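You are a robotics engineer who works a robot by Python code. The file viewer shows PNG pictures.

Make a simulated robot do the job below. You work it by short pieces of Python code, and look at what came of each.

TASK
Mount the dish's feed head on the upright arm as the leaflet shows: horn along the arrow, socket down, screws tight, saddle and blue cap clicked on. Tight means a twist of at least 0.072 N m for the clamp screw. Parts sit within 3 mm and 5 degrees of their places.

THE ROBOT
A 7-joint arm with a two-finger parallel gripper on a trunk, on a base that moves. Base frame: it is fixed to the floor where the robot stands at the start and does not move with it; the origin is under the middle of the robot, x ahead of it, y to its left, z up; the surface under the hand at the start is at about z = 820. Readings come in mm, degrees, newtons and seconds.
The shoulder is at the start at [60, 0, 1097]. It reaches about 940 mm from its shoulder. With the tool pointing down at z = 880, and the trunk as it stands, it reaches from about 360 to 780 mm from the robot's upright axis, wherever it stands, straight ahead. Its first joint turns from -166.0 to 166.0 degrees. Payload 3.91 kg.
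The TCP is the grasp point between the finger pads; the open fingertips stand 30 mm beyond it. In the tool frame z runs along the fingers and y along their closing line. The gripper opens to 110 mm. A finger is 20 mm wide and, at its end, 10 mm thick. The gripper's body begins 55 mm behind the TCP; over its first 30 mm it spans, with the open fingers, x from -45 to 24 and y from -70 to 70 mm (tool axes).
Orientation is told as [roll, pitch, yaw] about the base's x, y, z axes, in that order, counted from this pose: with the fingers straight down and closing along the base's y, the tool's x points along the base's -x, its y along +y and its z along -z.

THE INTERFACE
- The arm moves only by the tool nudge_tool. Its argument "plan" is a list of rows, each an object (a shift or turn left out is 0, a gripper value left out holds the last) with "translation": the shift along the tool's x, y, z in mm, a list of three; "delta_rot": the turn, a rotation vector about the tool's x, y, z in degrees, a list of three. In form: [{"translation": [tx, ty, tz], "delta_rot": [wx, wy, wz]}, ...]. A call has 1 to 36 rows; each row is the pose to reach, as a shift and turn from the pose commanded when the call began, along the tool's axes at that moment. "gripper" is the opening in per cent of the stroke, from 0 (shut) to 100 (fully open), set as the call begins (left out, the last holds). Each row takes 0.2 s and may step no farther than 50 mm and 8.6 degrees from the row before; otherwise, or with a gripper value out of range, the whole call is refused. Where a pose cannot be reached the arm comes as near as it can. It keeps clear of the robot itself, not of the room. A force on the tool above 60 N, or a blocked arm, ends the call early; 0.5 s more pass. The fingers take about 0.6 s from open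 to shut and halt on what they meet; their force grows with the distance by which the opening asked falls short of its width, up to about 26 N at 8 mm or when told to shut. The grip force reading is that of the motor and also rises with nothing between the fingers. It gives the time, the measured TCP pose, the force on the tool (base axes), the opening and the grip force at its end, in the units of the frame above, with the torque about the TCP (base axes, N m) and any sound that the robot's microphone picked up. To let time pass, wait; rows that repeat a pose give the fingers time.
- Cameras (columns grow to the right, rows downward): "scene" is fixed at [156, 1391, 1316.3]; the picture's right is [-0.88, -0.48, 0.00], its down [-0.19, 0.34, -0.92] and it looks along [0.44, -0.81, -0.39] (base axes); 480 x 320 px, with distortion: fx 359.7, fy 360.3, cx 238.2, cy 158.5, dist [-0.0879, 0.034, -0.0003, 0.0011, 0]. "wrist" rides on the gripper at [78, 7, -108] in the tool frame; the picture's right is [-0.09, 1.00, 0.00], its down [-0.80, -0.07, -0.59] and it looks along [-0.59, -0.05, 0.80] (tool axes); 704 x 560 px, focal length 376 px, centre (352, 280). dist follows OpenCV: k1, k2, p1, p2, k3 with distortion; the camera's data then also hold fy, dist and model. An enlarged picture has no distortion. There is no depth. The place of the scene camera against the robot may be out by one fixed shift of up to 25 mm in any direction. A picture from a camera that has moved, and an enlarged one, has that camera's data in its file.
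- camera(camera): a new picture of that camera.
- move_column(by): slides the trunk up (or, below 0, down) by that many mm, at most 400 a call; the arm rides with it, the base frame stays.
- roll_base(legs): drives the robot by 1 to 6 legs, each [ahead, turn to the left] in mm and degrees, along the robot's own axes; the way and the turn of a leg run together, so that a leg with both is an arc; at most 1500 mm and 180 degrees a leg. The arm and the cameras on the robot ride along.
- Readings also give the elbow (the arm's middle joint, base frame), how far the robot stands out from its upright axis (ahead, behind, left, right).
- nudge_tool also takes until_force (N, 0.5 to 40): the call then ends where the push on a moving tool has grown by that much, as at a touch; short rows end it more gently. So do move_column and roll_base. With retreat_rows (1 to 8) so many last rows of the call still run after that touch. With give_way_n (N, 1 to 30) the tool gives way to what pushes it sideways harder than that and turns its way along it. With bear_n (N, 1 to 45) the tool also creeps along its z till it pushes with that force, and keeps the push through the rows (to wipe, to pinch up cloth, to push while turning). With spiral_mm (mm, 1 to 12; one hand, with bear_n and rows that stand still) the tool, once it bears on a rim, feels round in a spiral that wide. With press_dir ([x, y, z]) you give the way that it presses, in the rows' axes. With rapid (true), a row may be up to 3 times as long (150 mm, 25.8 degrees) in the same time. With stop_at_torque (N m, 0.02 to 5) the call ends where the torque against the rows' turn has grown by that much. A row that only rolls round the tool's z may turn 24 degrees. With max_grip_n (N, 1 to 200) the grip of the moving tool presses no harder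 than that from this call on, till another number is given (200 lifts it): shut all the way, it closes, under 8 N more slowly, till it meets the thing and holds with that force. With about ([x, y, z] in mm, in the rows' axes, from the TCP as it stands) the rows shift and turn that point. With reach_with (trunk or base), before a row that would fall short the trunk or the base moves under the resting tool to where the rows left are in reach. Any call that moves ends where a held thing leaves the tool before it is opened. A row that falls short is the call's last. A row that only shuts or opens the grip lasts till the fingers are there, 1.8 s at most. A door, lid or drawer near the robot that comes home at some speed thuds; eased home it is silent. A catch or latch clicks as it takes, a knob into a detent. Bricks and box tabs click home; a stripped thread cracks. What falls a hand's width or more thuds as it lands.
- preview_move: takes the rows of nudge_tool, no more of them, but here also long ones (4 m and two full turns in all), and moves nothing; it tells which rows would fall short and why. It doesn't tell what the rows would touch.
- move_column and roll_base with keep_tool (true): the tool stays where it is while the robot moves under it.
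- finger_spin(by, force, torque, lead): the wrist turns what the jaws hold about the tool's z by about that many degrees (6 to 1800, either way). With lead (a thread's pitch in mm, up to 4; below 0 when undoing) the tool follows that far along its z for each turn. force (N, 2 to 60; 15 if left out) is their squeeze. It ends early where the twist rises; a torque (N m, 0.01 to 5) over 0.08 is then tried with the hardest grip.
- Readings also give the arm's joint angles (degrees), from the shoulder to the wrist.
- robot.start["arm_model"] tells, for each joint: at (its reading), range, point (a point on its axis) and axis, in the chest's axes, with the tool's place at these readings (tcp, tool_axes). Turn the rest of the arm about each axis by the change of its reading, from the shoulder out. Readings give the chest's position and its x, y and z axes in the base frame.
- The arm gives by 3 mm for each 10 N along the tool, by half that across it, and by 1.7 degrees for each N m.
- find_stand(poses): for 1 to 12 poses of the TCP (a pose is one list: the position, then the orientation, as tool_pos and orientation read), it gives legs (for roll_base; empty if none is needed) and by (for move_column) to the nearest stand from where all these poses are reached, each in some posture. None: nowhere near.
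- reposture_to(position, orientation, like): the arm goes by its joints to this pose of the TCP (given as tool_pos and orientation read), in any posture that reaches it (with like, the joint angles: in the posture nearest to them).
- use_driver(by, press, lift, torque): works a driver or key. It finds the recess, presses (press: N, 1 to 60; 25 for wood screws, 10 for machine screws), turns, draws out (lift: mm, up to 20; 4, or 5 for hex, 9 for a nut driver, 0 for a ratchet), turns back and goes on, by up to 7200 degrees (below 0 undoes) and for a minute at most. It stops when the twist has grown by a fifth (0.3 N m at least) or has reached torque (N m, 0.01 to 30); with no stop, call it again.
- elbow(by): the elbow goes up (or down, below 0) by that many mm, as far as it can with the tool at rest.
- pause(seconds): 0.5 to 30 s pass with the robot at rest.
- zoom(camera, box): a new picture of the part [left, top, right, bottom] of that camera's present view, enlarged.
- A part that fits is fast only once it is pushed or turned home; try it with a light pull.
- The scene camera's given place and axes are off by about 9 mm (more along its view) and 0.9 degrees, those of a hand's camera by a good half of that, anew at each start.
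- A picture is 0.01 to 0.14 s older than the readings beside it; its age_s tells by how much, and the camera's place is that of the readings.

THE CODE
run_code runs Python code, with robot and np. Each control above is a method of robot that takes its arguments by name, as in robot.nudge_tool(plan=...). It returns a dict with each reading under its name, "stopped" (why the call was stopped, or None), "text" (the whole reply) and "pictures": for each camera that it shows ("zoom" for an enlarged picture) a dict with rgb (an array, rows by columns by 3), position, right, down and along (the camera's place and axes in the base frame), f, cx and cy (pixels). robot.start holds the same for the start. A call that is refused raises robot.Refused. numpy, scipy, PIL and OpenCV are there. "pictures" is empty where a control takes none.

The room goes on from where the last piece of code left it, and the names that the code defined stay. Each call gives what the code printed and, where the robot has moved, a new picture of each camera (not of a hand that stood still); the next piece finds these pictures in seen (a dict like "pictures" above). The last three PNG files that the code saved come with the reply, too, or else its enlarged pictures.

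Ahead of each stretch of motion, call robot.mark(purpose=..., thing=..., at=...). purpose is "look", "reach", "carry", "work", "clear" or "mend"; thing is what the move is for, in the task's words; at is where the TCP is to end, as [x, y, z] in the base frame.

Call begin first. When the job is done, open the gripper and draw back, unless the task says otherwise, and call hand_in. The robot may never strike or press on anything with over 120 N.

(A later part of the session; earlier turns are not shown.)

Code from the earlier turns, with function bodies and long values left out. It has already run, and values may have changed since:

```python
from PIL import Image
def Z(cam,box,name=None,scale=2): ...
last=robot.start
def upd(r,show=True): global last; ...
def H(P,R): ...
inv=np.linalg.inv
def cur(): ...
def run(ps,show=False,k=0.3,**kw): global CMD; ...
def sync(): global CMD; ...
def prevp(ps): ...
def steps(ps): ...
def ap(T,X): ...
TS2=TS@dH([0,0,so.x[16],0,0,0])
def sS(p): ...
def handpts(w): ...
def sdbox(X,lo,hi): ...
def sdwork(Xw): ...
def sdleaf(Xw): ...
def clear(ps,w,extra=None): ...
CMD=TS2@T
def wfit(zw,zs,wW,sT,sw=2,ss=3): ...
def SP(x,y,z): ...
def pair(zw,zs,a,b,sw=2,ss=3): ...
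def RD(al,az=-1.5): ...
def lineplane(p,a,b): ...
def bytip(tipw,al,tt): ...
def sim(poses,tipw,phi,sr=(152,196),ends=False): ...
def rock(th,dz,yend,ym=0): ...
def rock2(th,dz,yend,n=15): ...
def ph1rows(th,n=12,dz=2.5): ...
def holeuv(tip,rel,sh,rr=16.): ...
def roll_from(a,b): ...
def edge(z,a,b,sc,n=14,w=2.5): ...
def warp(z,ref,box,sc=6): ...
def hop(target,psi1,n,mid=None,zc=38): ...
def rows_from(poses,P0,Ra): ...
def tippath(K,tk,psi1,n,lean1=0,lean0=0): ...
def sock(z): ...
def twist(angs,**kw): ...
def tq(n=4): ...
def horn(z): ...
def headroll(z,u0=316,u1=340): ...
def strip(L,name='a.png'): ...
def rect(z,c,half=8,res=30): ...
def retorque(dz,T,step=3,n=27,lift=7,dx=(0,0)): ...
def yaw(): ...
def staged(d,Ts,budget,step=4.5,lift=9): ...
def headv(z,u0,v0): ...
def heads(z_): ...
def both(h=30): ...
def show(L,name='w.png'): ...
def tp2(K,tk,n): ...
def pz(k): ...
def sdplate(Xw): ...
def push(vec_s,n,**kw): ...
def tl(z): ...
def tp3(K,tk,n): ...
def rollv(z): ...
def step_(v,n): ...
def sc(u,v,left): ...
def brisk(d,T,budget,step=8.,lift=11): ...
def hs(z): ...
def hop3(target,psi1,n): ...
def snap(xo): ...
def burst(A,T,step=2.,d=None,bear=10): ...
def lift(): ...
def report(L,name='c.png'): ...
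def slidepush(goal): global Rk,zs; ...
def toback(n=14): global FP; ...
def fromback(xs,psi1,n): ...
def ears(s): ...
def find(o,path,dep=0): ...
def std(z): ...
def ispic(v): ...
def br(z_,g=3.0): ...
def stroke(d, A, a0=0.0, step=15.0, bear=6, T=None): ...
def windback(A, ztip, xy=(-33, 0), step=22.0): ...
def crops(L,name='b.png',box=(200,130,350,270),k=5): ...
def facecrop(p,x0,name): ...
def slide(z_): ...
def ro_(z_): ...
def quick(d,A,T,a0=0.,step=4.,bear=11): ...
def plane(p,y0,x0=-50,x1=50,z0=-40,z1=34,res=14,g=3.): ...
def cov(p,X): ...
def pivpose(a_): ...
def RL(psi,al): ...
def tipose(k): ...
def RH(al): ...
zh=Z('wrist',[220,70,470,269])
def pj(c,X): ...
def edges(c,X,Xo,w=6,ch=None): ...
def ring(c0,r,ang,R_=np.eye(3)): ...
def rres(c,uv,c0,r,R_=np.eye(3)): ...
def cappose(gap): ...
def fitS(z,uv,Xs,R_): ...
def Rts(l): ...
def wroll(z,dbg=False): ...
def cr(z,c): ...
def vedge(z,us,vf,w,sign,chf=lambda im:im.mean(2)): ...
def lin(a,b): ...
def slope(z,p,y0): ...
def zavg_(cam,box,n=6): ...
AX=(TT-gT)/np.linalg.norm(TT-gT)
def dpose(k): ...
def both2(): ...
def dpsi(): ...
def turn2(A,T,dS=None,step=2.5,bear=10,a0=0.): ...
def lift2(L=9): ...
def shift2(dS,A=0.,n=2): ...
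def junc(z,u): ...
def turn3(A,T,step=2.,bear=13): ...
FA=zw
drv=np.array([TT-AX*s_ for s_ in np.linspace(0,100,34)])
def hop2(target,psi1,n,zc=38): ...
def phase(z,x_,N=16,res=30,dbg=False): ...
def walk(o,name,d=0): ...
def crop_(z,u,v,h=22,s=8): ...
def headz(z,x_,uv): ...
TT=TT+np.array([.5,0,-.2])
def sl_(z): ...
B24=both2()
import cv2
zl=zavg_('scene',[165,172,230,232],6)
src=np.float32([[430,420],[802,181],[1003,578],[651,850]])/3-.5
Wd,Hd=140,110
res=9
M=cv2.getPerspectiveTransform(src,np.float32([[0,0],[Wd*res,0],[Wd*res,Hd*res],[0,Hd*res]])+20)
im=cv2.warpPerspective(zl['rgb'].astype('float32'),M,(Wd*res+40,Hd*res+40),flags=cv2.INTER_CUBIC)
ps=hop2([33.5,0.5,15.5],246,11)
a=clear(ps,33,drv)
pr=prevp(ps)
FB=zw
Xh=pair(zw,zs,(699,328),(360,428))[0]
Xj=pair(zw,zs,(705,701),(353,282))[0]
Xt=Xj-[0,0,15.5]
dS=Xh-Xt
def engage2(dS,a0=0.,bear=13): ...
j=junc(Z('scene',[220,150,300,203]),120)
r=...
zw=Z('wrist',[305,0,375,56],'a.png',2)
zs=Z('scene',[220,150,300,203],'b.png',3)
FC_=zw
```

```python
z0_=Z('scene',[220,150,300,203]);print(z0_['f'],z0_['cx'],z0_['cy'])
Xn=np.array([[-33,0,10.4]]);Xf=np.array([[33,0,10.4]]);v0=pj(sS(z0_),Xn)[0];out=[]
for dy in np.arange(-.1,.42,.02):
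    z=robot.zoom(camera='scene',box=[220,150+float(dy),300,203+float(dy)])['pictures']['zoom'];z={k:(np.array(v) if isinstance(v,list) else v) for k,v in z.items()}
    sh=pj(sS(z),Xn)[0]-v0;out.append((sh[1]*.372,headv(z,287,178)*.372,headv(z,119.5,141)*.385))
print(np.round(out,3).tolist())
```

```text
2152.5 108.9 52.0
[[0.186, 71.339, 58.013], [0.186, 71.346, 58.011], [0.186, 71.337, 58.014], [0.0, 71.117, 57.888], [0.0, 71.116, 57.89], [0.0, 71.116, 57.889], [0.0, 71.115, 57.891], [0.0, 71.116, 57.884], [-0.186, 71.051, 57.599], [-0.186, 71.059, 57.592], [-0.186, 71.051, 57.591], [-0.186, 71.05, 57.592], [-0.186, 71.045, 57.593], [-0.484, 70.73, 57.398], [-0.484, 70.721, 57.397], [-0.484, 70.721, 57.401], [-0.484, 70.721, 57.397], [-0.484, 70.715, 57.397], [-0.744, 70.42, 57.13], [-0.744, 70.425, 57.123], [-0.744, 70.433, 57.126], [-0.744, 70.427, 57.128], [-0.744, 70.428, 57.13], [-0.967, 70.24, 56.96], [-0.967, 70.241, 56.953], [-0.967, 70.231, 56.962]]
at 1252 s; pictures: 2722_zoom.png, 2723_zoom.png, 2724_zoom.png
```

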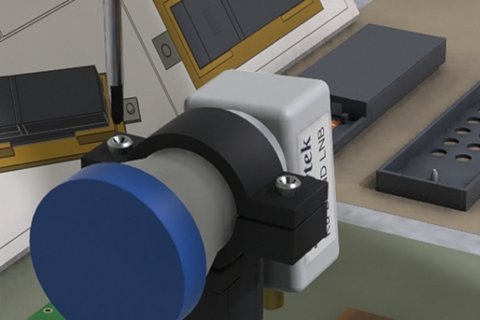

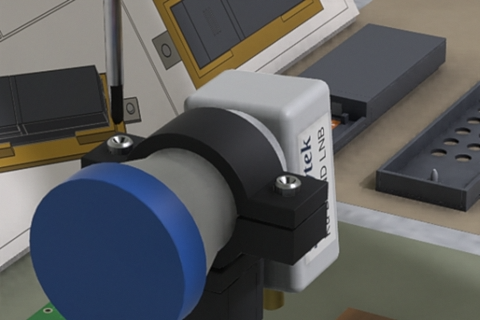

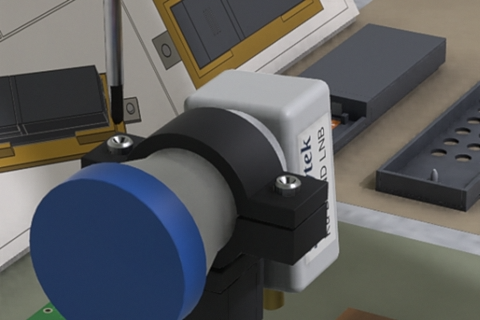

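```python
Xh=pair(zw,zs,(741,287),(360,428))[0];Xj=pair(zw,zs,(706,695),(350,262))[0];Xt=Xj-[0,0,15.5];dS=Xh-Xt;print(dS)
TT=TT+np.array([.5,0,-.2]);sync()
tipw=ap(CMD,TT);ps=[dpose([*tipw,dpsi()+a_,90]) for a_ in np.arange(8,140,8)];a=clear(ps,33);pr=prevp(ps)
print(last['joint angles'],last["joints allow a turn about the tool's z of"])
```

```text
[-1.13 -0.34 -5.66]
clearance work/leaflet/table [143.84 184.55 330.51] [16 13  0]
17 every row is in reach
[-55.3, -14.8, -38.2, 106.5, 9.8, 72.9, -58.6] [240.0, -190.0]
at 1252 s; pictures: scene, wrist
```

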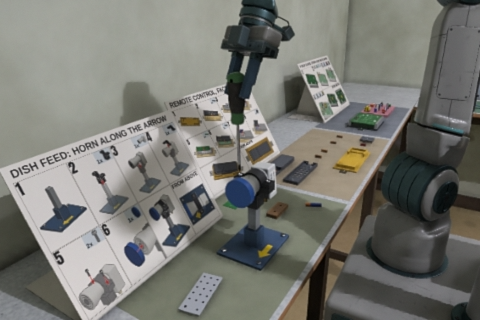

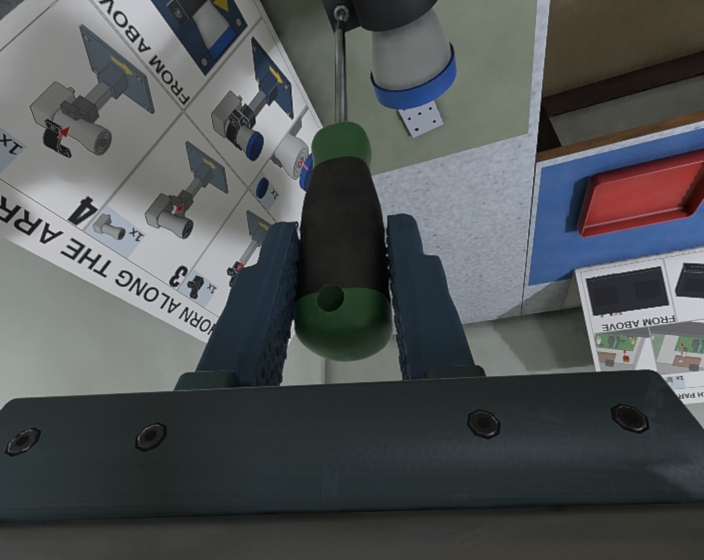

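```python
def turn4(A,step,bear=14,T=None):
    dn=cur()[1].T@np.array([0,0,-1.]);y0=dpsi();rows=[];base=dn*0.
    if last['stopped']: base=dn*2.5;rows=[dict(translation=base.tolist())]
    n=int(np.ceil(abs(A)/step))+1;w=np.ones(n);w[[0,-1]]=.5;w=np.cumsum(w)/w.sum()
    rows+=[dict(translation=base.tolist(),delta_rot=(dn*A*u).tolist()) for u in w]
    r=upd(robot.nudge_tool(plan=rows,about=TT.tolist(),bear_n=bear,press_dir=dn.tolist(),**(dict(stop_at_torque=T) if T else {})),False)
    z=Z('scene',[220,150,300,203])
    print('T',T,'turned %.1f'%((y0-dpsi()+180)%360-180),'psi %.1f'%dpsi(),r['t'],r['force'],r['ft_torque'],(r['stopped'] or '')[:18],r.get('heard'),headroll(z,306,345),heads(z),junc(z,120),junc(z,288));return r,z
robot.mark(purpose='mend',thing='clamp screw: ease it off to free the feed head',at=[float(v) for v in cur()[0]-[0,0,9]])
r=engage2(dS,0.,bear=14)
j=junc(Z('scene',[220,150,300,203]),120);print(j)
if j>332:
    for st in (4.5,6,7.5):
        r,z=turn4(-45,st)
        if junc(z,120)<330 or r['stopped'] or r.get('heard'): break
lift2()
zw=Z('wrist',[305,0,375,56],'a.png',2);zs=Z('scene',[220,150,300,203],'b.png',3);print(dpsi(),headroll(zs,306,345),heads(zs),last['joint angles'])
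B25=both2();show([B24,B25]);print('near (was 2.7)',phase(B25[0],-33),'far (was 19.3)',phase(B25[1],33))
```

```text
engage 1253.5 [0.8, 0.5, 12.4] [0.06, -0.11, 0.08] None None psi 252.0 tip [34.03  1.16  9.38]
337.5
T None turned -44.7 psi 296.7 1256.5 [-0.4, 1.0, 12.9] [0.21, 0.02, -0.01]  None roll 4.86  slide -1.84 near 71.09 far 57.85 337.5 361.5
T None turned -44.9 psi 341.7 1259.2 [0.0, 2.3, 13.3] [0.35, 0.19, -0.05]  None roll 4.75  slide -1.68 near 71.08 far 57.77 337.5 361.5
T None turned -44.8 psi 26.5 1261.7 [-0.7, 0.6, -1.6] [-0.03, 0.0, 0.03]  None roll 4.69  slide -2.03 near 71.13 far 57.60 277.5 361.5
lift 1262.6 [-0.5, -0.3, -1.4] None
26.62021182777679 roll 4.65  slide -2.02 near 71.14 far 57.61 [27.8, 17.2, 64.6, 82.8, -13.1, 113.1, -172.0]
near (was 2.7) 16.7 far (was 19.3) 0.3
at 1263 s; pictures: scene, wrist, a.png, b.png, w.png
```

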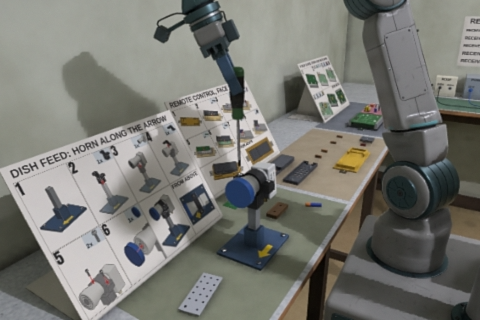

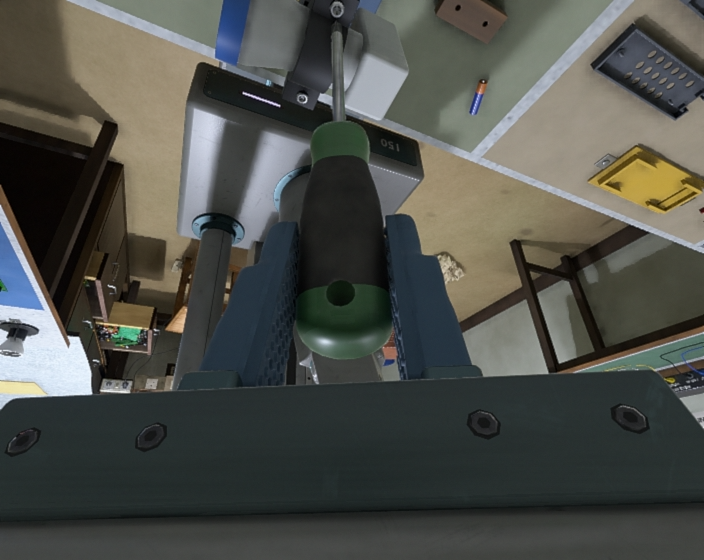

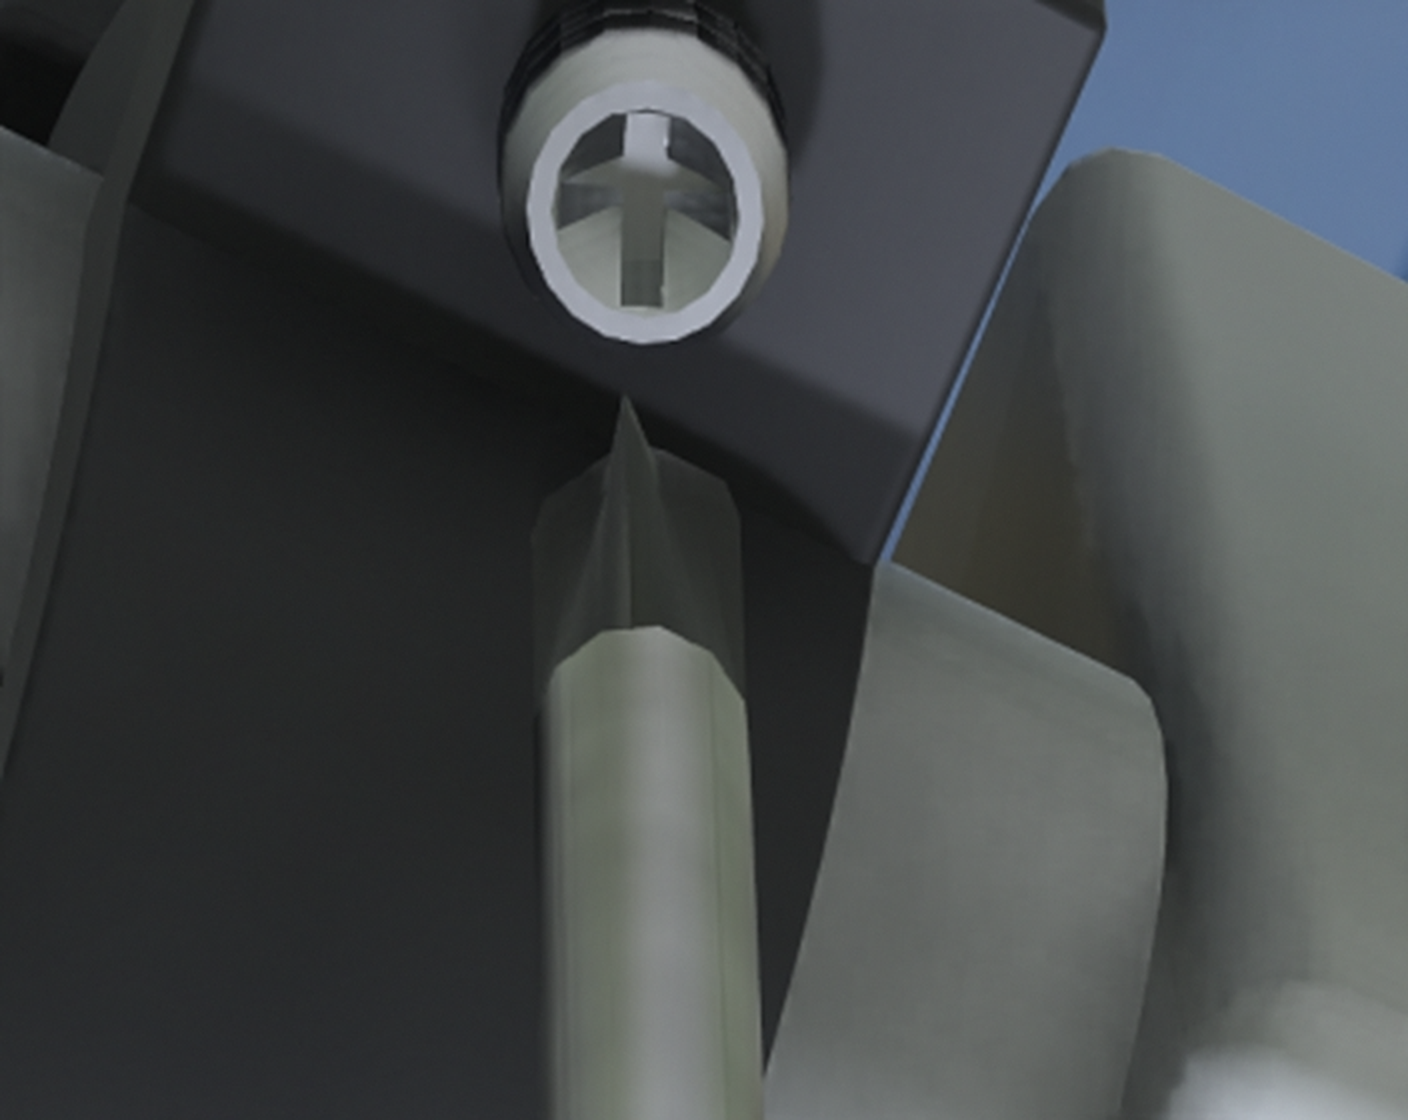

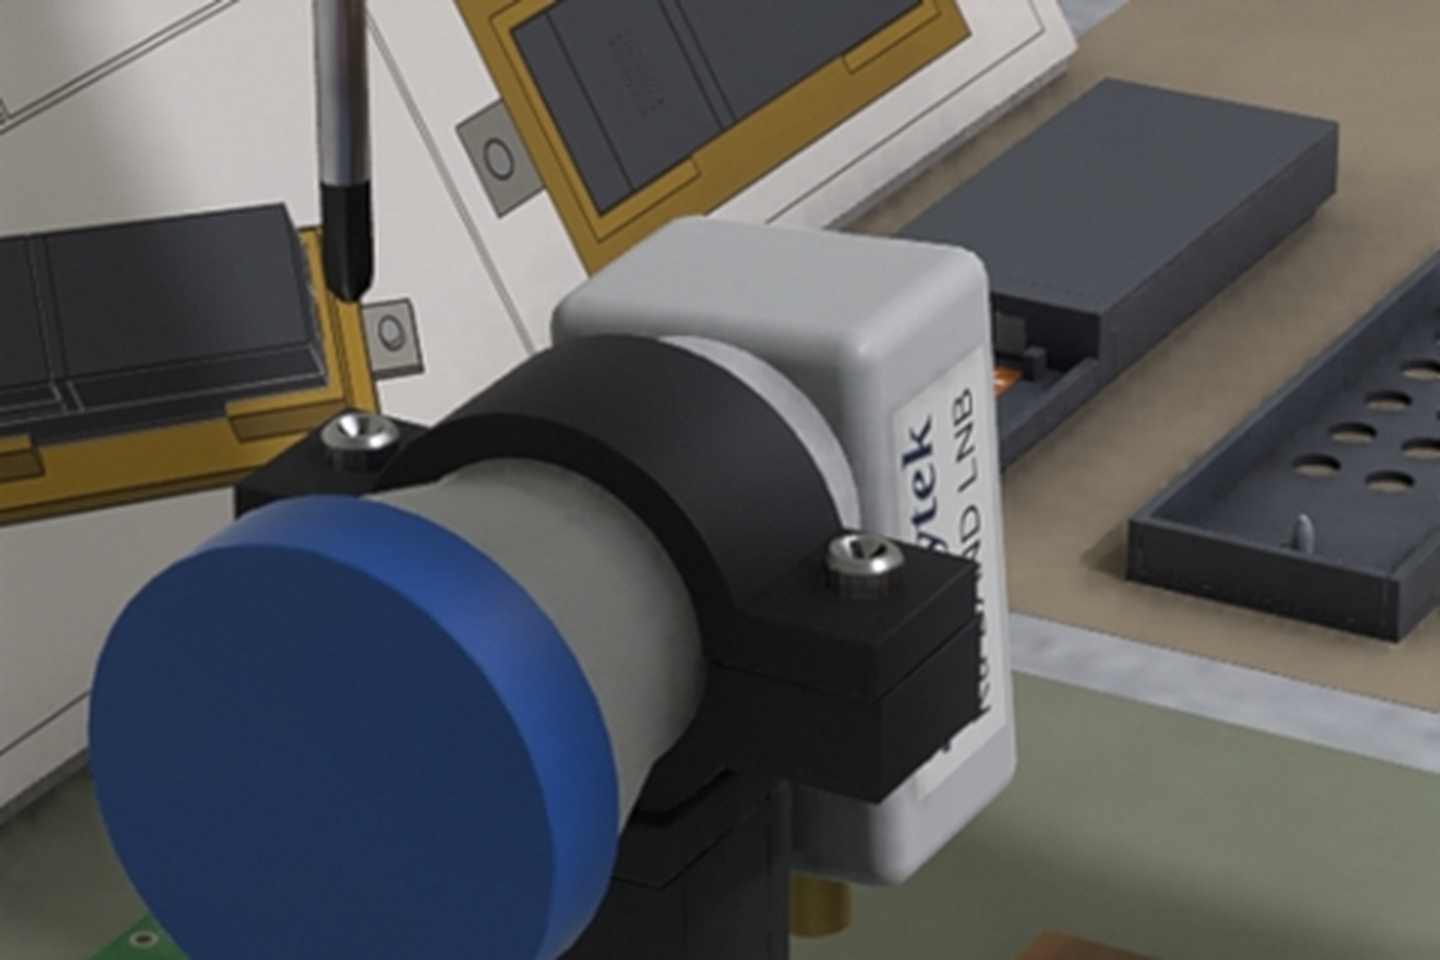

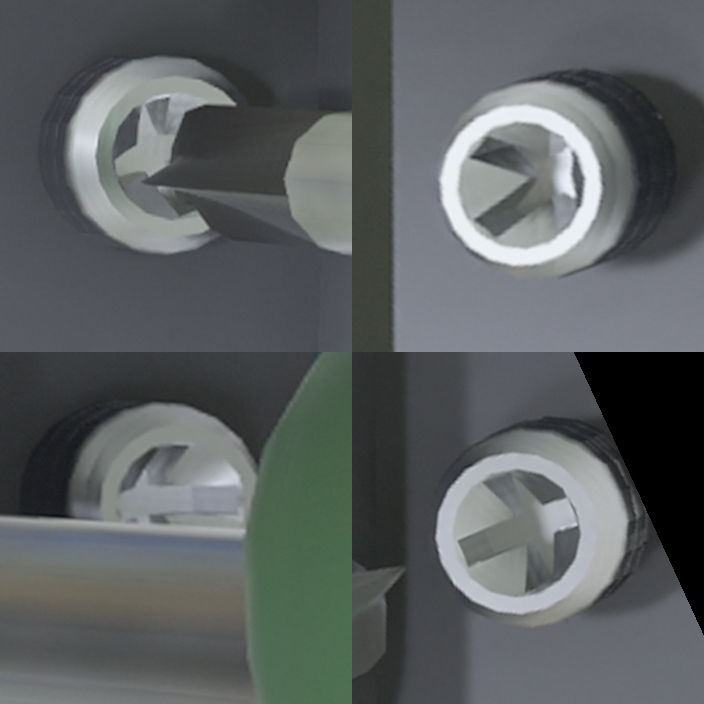

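```python
TT=TT+np.array([-1.2,-1.95,.5]);drv=np.array([TT-AX*s_ for s_ in np.linspace(0,100,34)])
sync();ps=hop2([-32.5,0,15.5],287-360,15);a=clear(ps,33,drv);print(steps(ps),last['width']);pr=prevp(ps);assert 'every row' in pr['text'] and a[:,0].min()>6
robot.mark(purpose='mend',thing='clamp screw: go to the second one',at=[float(v) for v in ps[-1][0]])
r=run(ps,k=1)
zw=Z('wrist',[305,0,375,56],'a.png',2);zs=Z('scene',[220,150,300,203],'b.png',3);print(dpsi(),r['force'],headroll(zs,306,345),heads(zs))
print('near',phase(zw,-33));NA=zw
```

```text
clearance work/leaflet/table [ 11.5  173.63 174.17] [14  0 14]
(np.float64(11.253682963303856), np.float64(7.1157294162697795)) 31.5
15 every row is in reach
t 1266.0 pos [ 438.41  769.17 1180.55] ori [33.52 -0.28 17.35] F [-0.5, 0.2, -1.1] T [-0.01, -0.03, 0.01] w 31.5 g 26.1 stop None {}
  q [52.2, -22.1, 42.8, 109.4, 33.4, 98.4, -120.6] elbow [120.0, 775.9, 1349.5] chest z 989.3
287.054026409136 [-0.5, 0.2, -1.1] roll 4.85  slide -2.04 near 71.15 far 57.60
near 17.7
at 1266 s; pictures: scene, wrist, a.png, b.png
```

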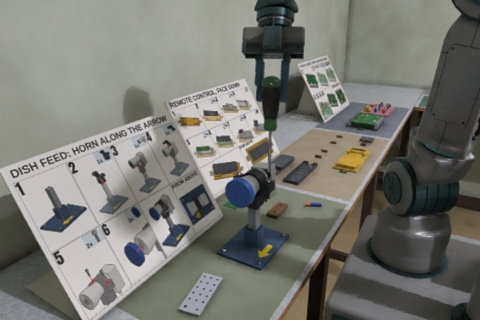

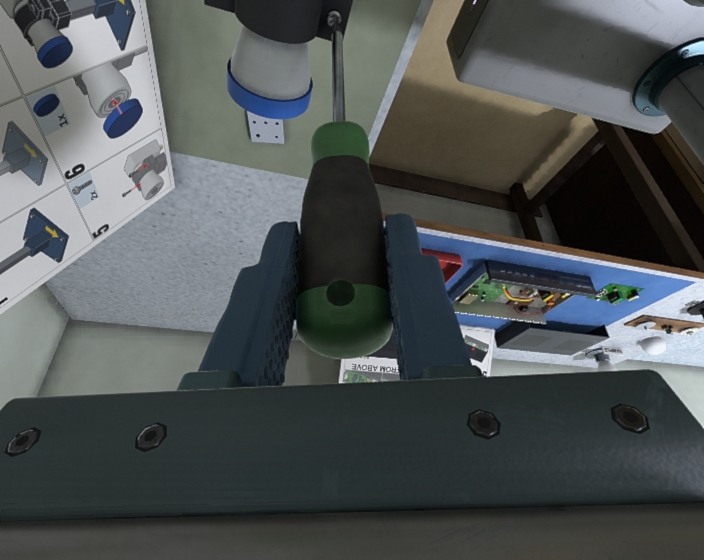

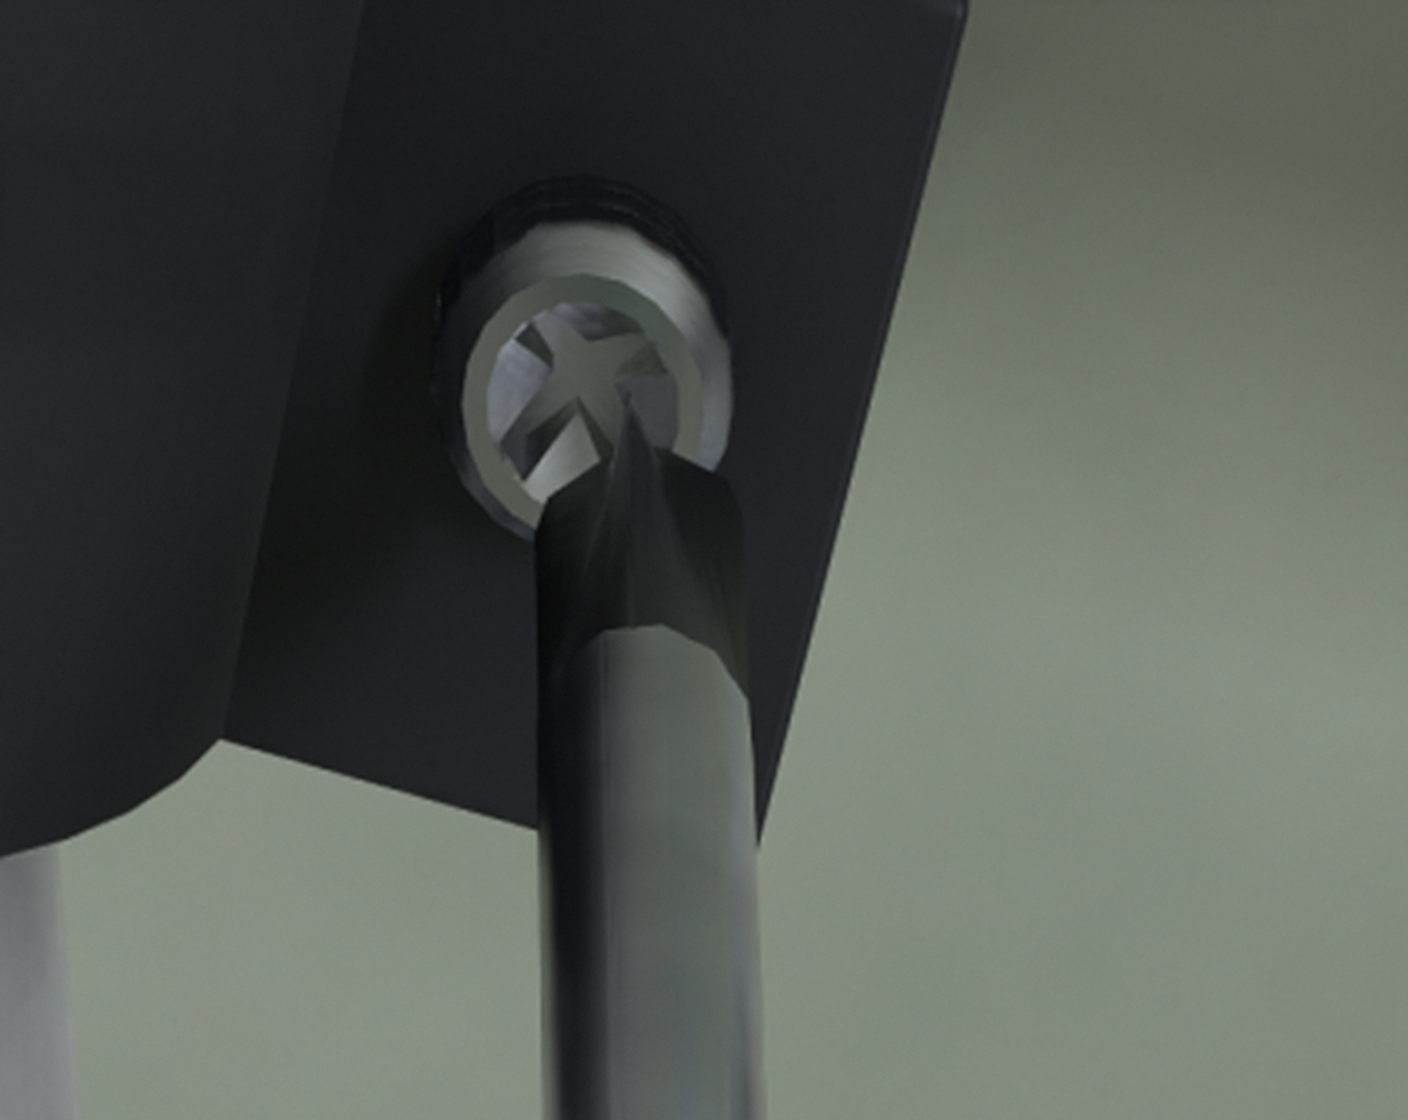

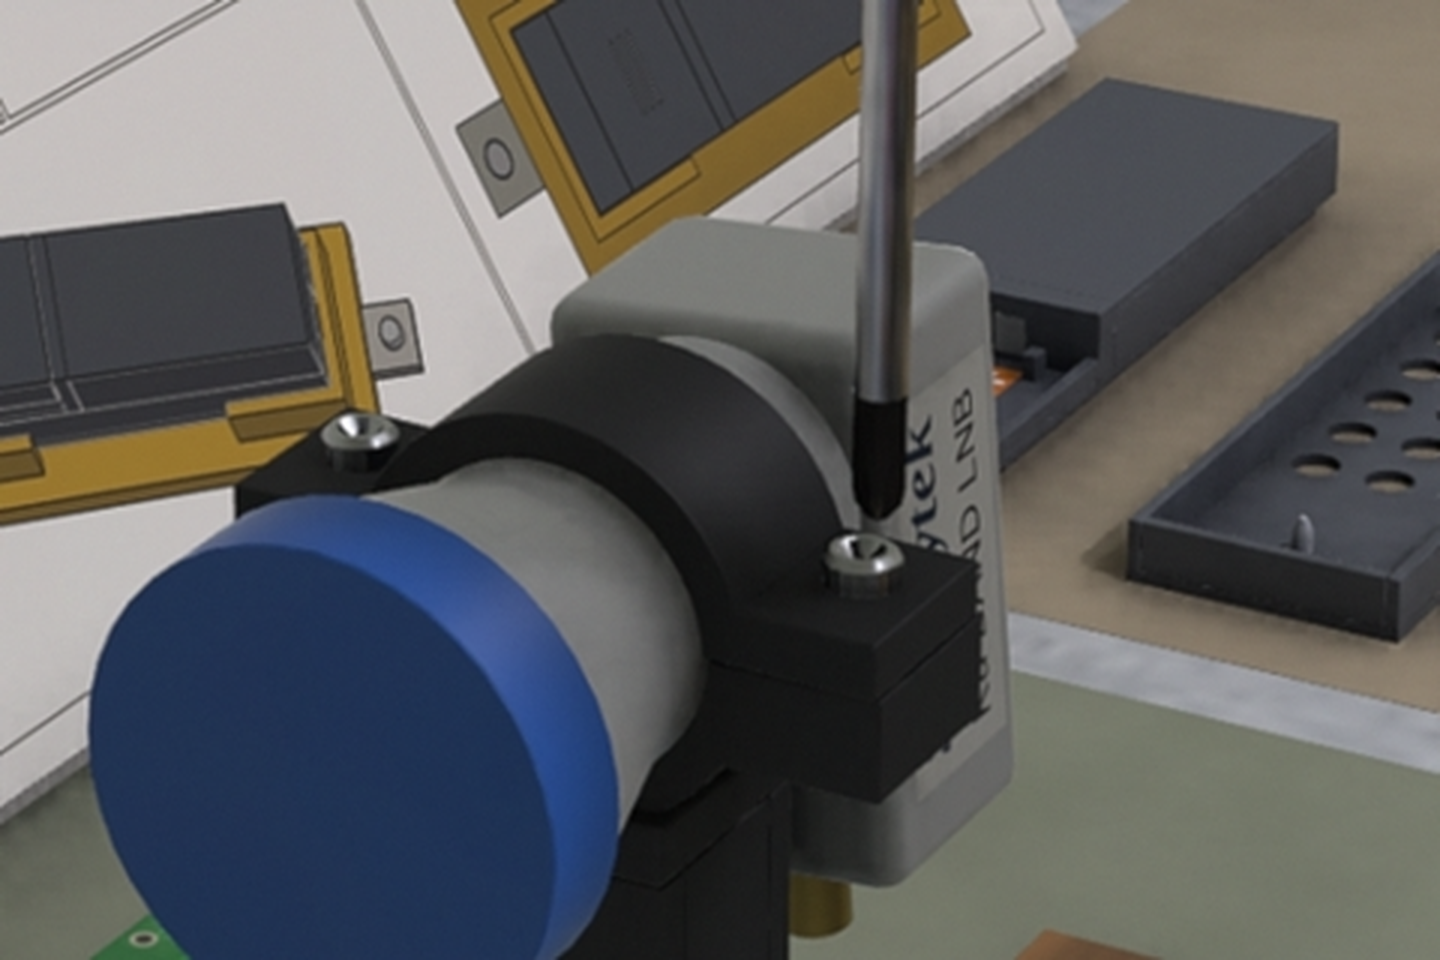

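```python
Xh=pair(zw,zs,(583,404),(863,549))[0];Xj=pair(zw,zs,(646,736),(880,395))[0];Xt=Xj-[0,0,15.5];dS=Xh-Xt;print(dS)
shift2([dS[0],dS[1],0],A=-30,n=4)
zw=Z('wrist',[305,0,375,56],'a.png',2);zs=Z('scene',[220,150,300,203],'b.png',3);print(dpsi(),last['joint angles'])
```

```text
[ 1.79  0.33 -3.7 ]
317.3641082660446 [45.9, -12.1, 47.1, 103.6, 23.2, 101.2, -138.8]
at 1267 s; pictures: scene, wrist, a.png, b.png
```

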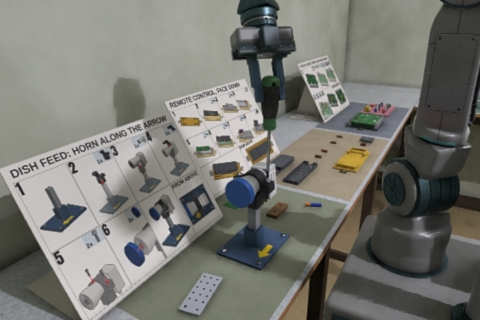

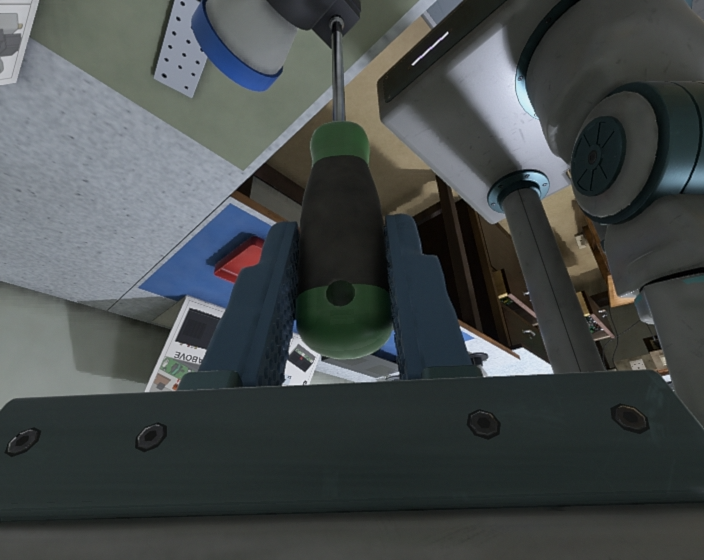

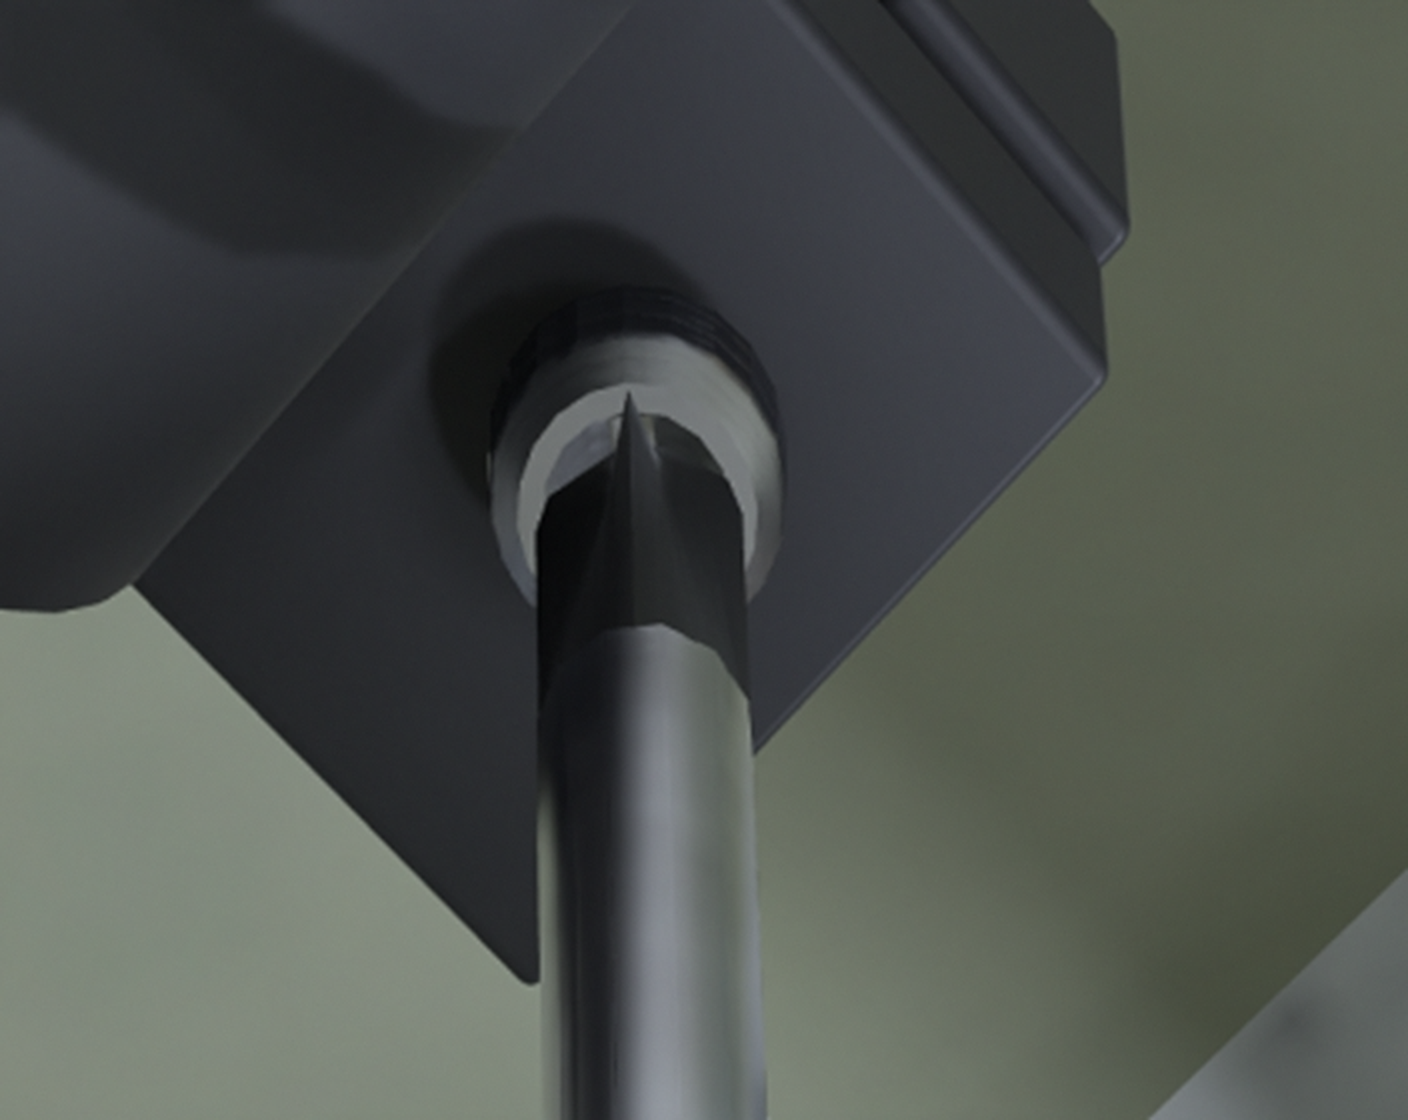

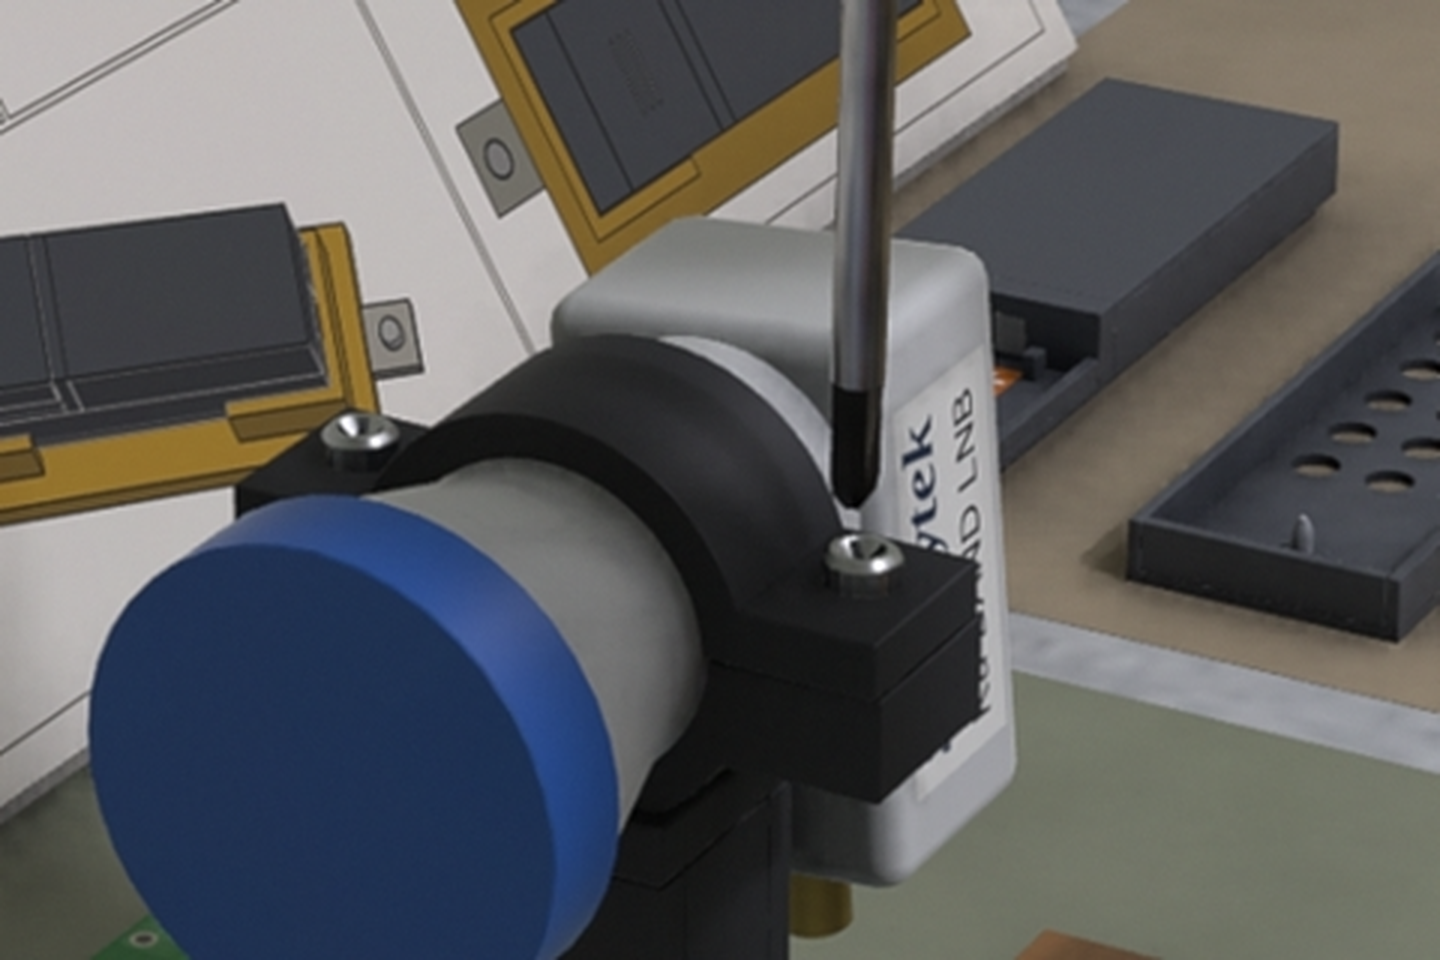

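```python
Xh=pair(zw,zs,(637,516),(863,549))[0];Xj=pair(zw,zs,(646,735),(857,385))[0];Xt=Xj-[0,0,15.5];dS=Xh-Xt;print(dS)
robot.mark(purpose='mend',thing='clamp screw: retighten',at=[float(v) for v in cur()[0]-[0,0,8]])
r=engage2(dS,0.,bear=13)
j=junc(Z('scene',[220,150,300,203]),288);print(j)
if j>449:
    r,z=turn4(66,2.,13,T=.09)
    r,z=turn4(60,2.,13,T=round(.19-min(.08,max(0,r['ft_torque'][2])),2))
lift2()
zw=Z('wrist',[305,0,375,56],'a.png',2);zs=Z('scene',[220,150,300,203],'b.png',3);print(dpsi(),headroll(zs,306,345),heads(zs),last['joint angles'])
print('near (was 17.7)',phase(zw,-33));NB=zw
```

```text
[-1.97  2.21 -3.37]
engage 1268.8 [0.6, 0.7, 12.3] [0.01, 0.07, 0.01] None None psi 317.1 tip [-32.55   0.89   8.99]
457.5
T 0.09 turned 9.8 psi 307.3 1271.4 [-0.3, 0.1, 1.4] [0.0, 0.11, 0.03] stopped in row 7:  None roll 4.56  slide -1.93 near 71.15 far 57.59 304.5 457.5
T 0.16 turned 30.0 psi 277.2 1278.6 [-0.1, -0.5, 0.0] [-0.01, 0.0, 0.05] stopped in row 18: None roll 4.70  slide -2.57 near 71.20 far 57.61 304.5 457.5
lift 1279.9 [0.6, 0.7, -1.1] None
277.05373907611636 roll 4.56  slide -2.61 near 71.23 far 57.66 [42.6, -21.9, 35.2, 110.9, 33.0, 93.8, -109.0]
near (was 17.7) 7.3
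at 1280 s; pictures: scene, wrist, a.png, b.png
```

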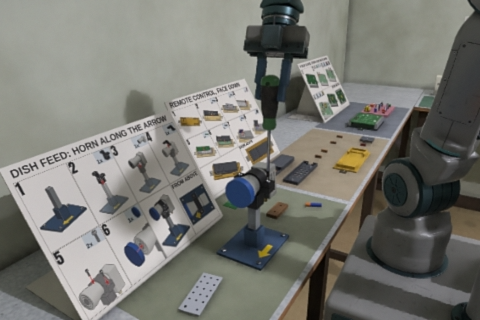

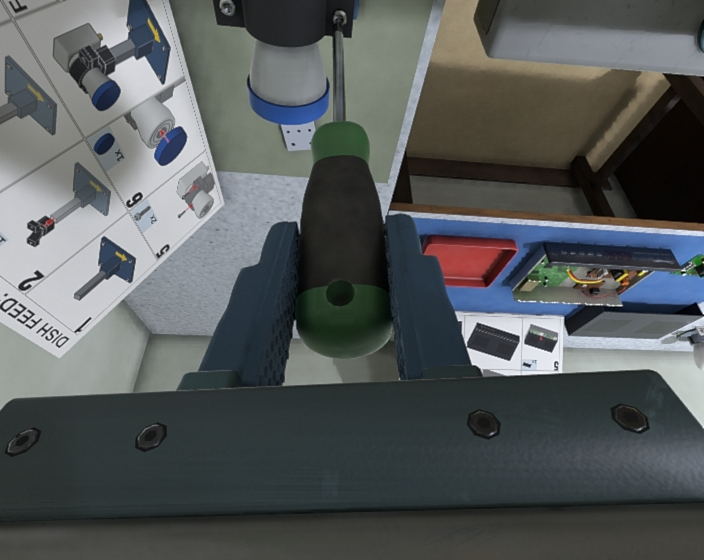

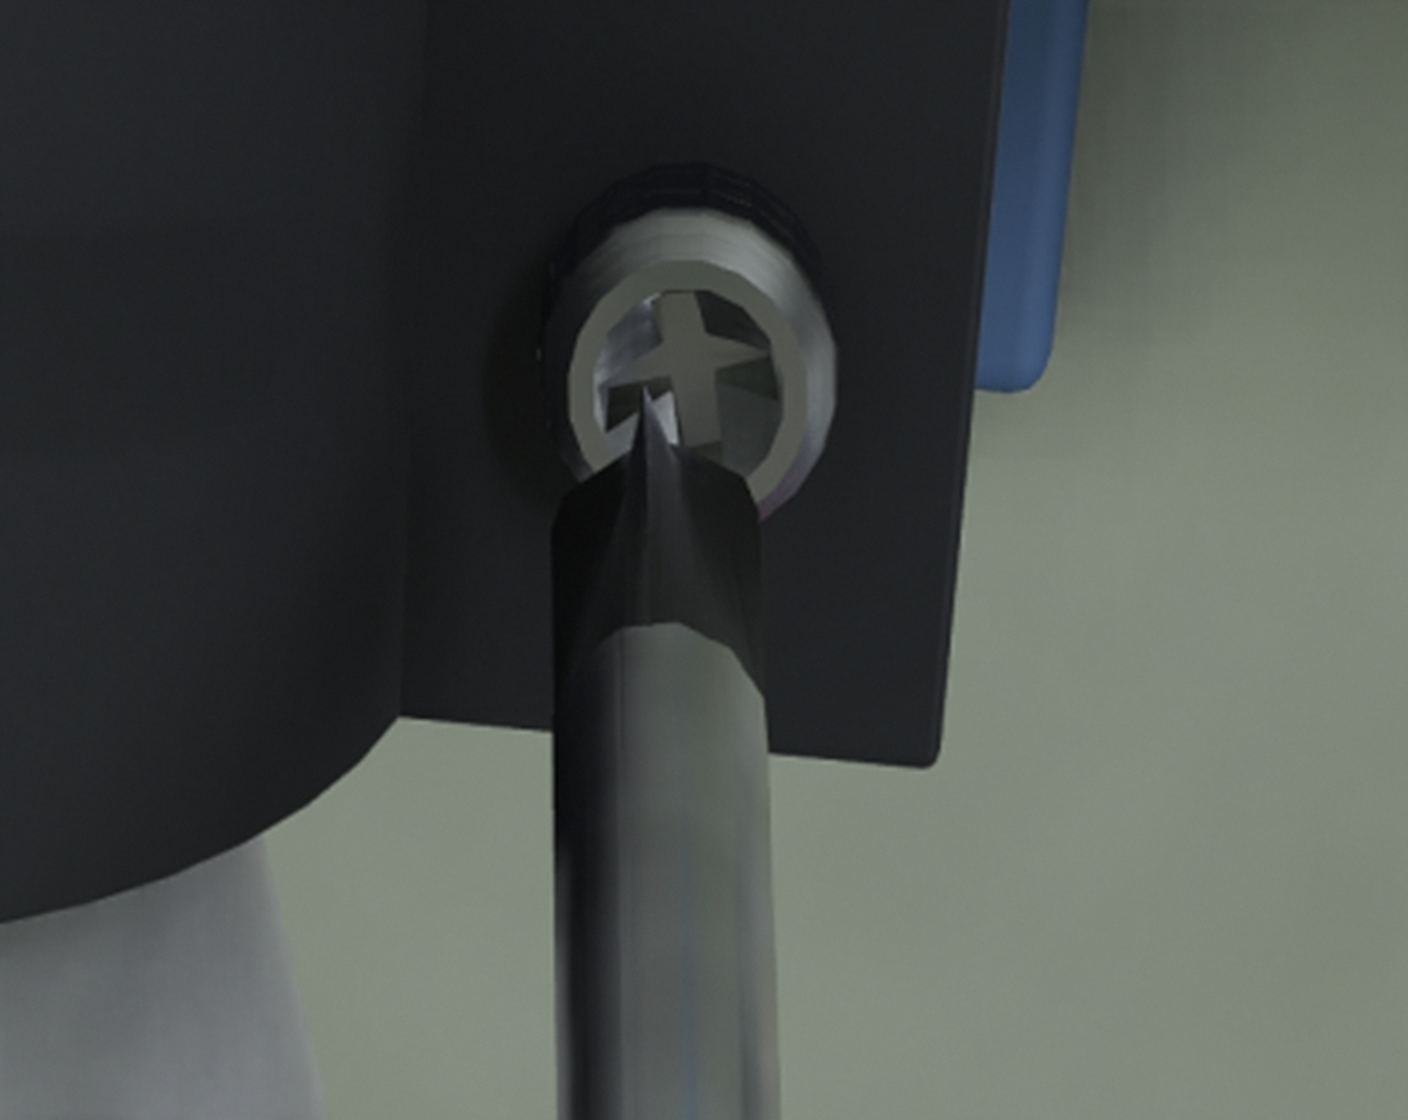

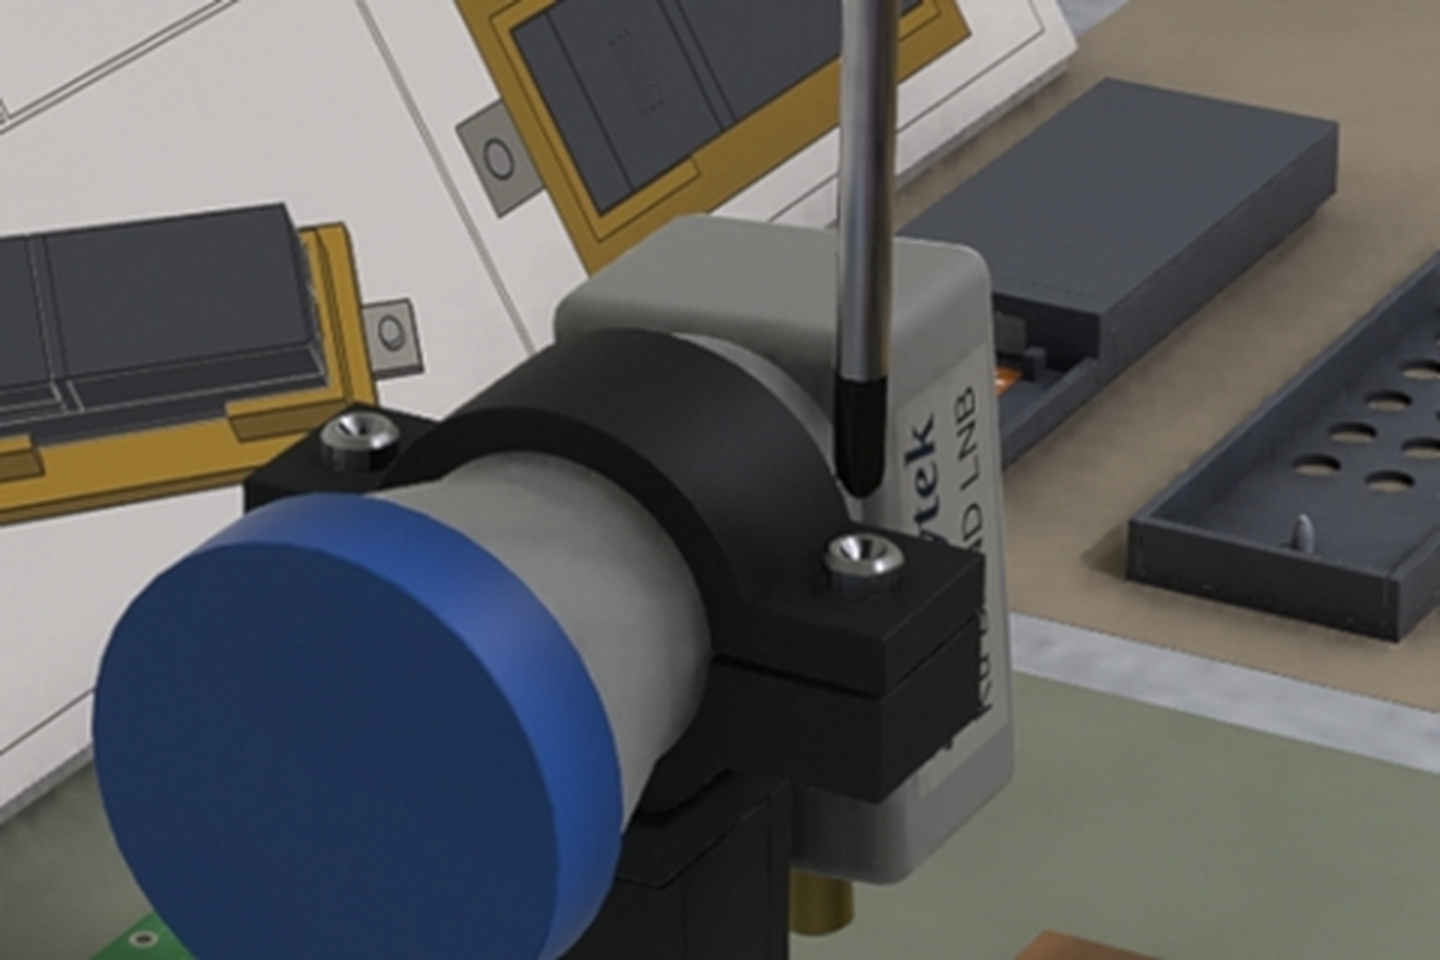

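```python
np.set_printoptions(precision=3)
p=vedge(zh,np.r_[np.arange(181,188),np.arange(233,247),np.arange(466,480),np.arange(523,532)],lin((184,162.5),(527,135.5)),3,-1);print('clamp top back edge',slope(zh,p,-12.5),'(saddle bottom 0.11)')
def dith():
    o=[]
    for dy in (0,.1,.2,.3,.4):
        z=robot.zoom(camera='scene',box=[220,150+dy,300,203+dy])['pictures']['zoom']
        o.append((headv(z,287,178)+dy*6,headv(z,119.5,141)+dy*6))
    return np.mean(o,0)
vn,vf=dith();c=sS(z0_);print(vn*.372,vf*.385)
for dyaw in (0,.15):
    r_=[]
    for x_,v_ in ((-33,vn),(33,vf)):
        C=np.array([x_,np.sign(x_)*dyaw,0.]);h=c['position']-C;h[2]=0;C=C+4.6*h/np.linalg.norm(h)
        zz=np.linspace(9,13,401);vv=pj(c,C+np.outer(zz,[0,0,1]))[:,1];r_.append(np.interp(-(v_+.5),-vv,zz))
    print('z near, far',r_,r_[0]-r_[1])
B26=both2();print('far',phase(B26[1],33));show([B25,B26])
np.set_printoptions(precision=2)
Image.fromarray((255*(np.hstack([zh['rgb'][140:300,155:255],zh['rgb'][115:275,460:560]])/255)**.5).astype('uint8')).resize((1400,1120),Image.BICUBIC).save('a.png')
```

```text
clamp top back edge (np.float64(-0.2), np.float64(8.32), 0.027) (saddle bottom 0.11)
71.21831134278425 57.7062274262261
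z near, far [np.float64(10.353261144404275), np.float64(10.913021531723686)] -0.559760387319411
z near, far [np.float64(10.290041478545067), np.float64(10.973219003446193)] -0.6831775249011258
far 14.3
at 1280 s; pictures: w.png, a.png
```

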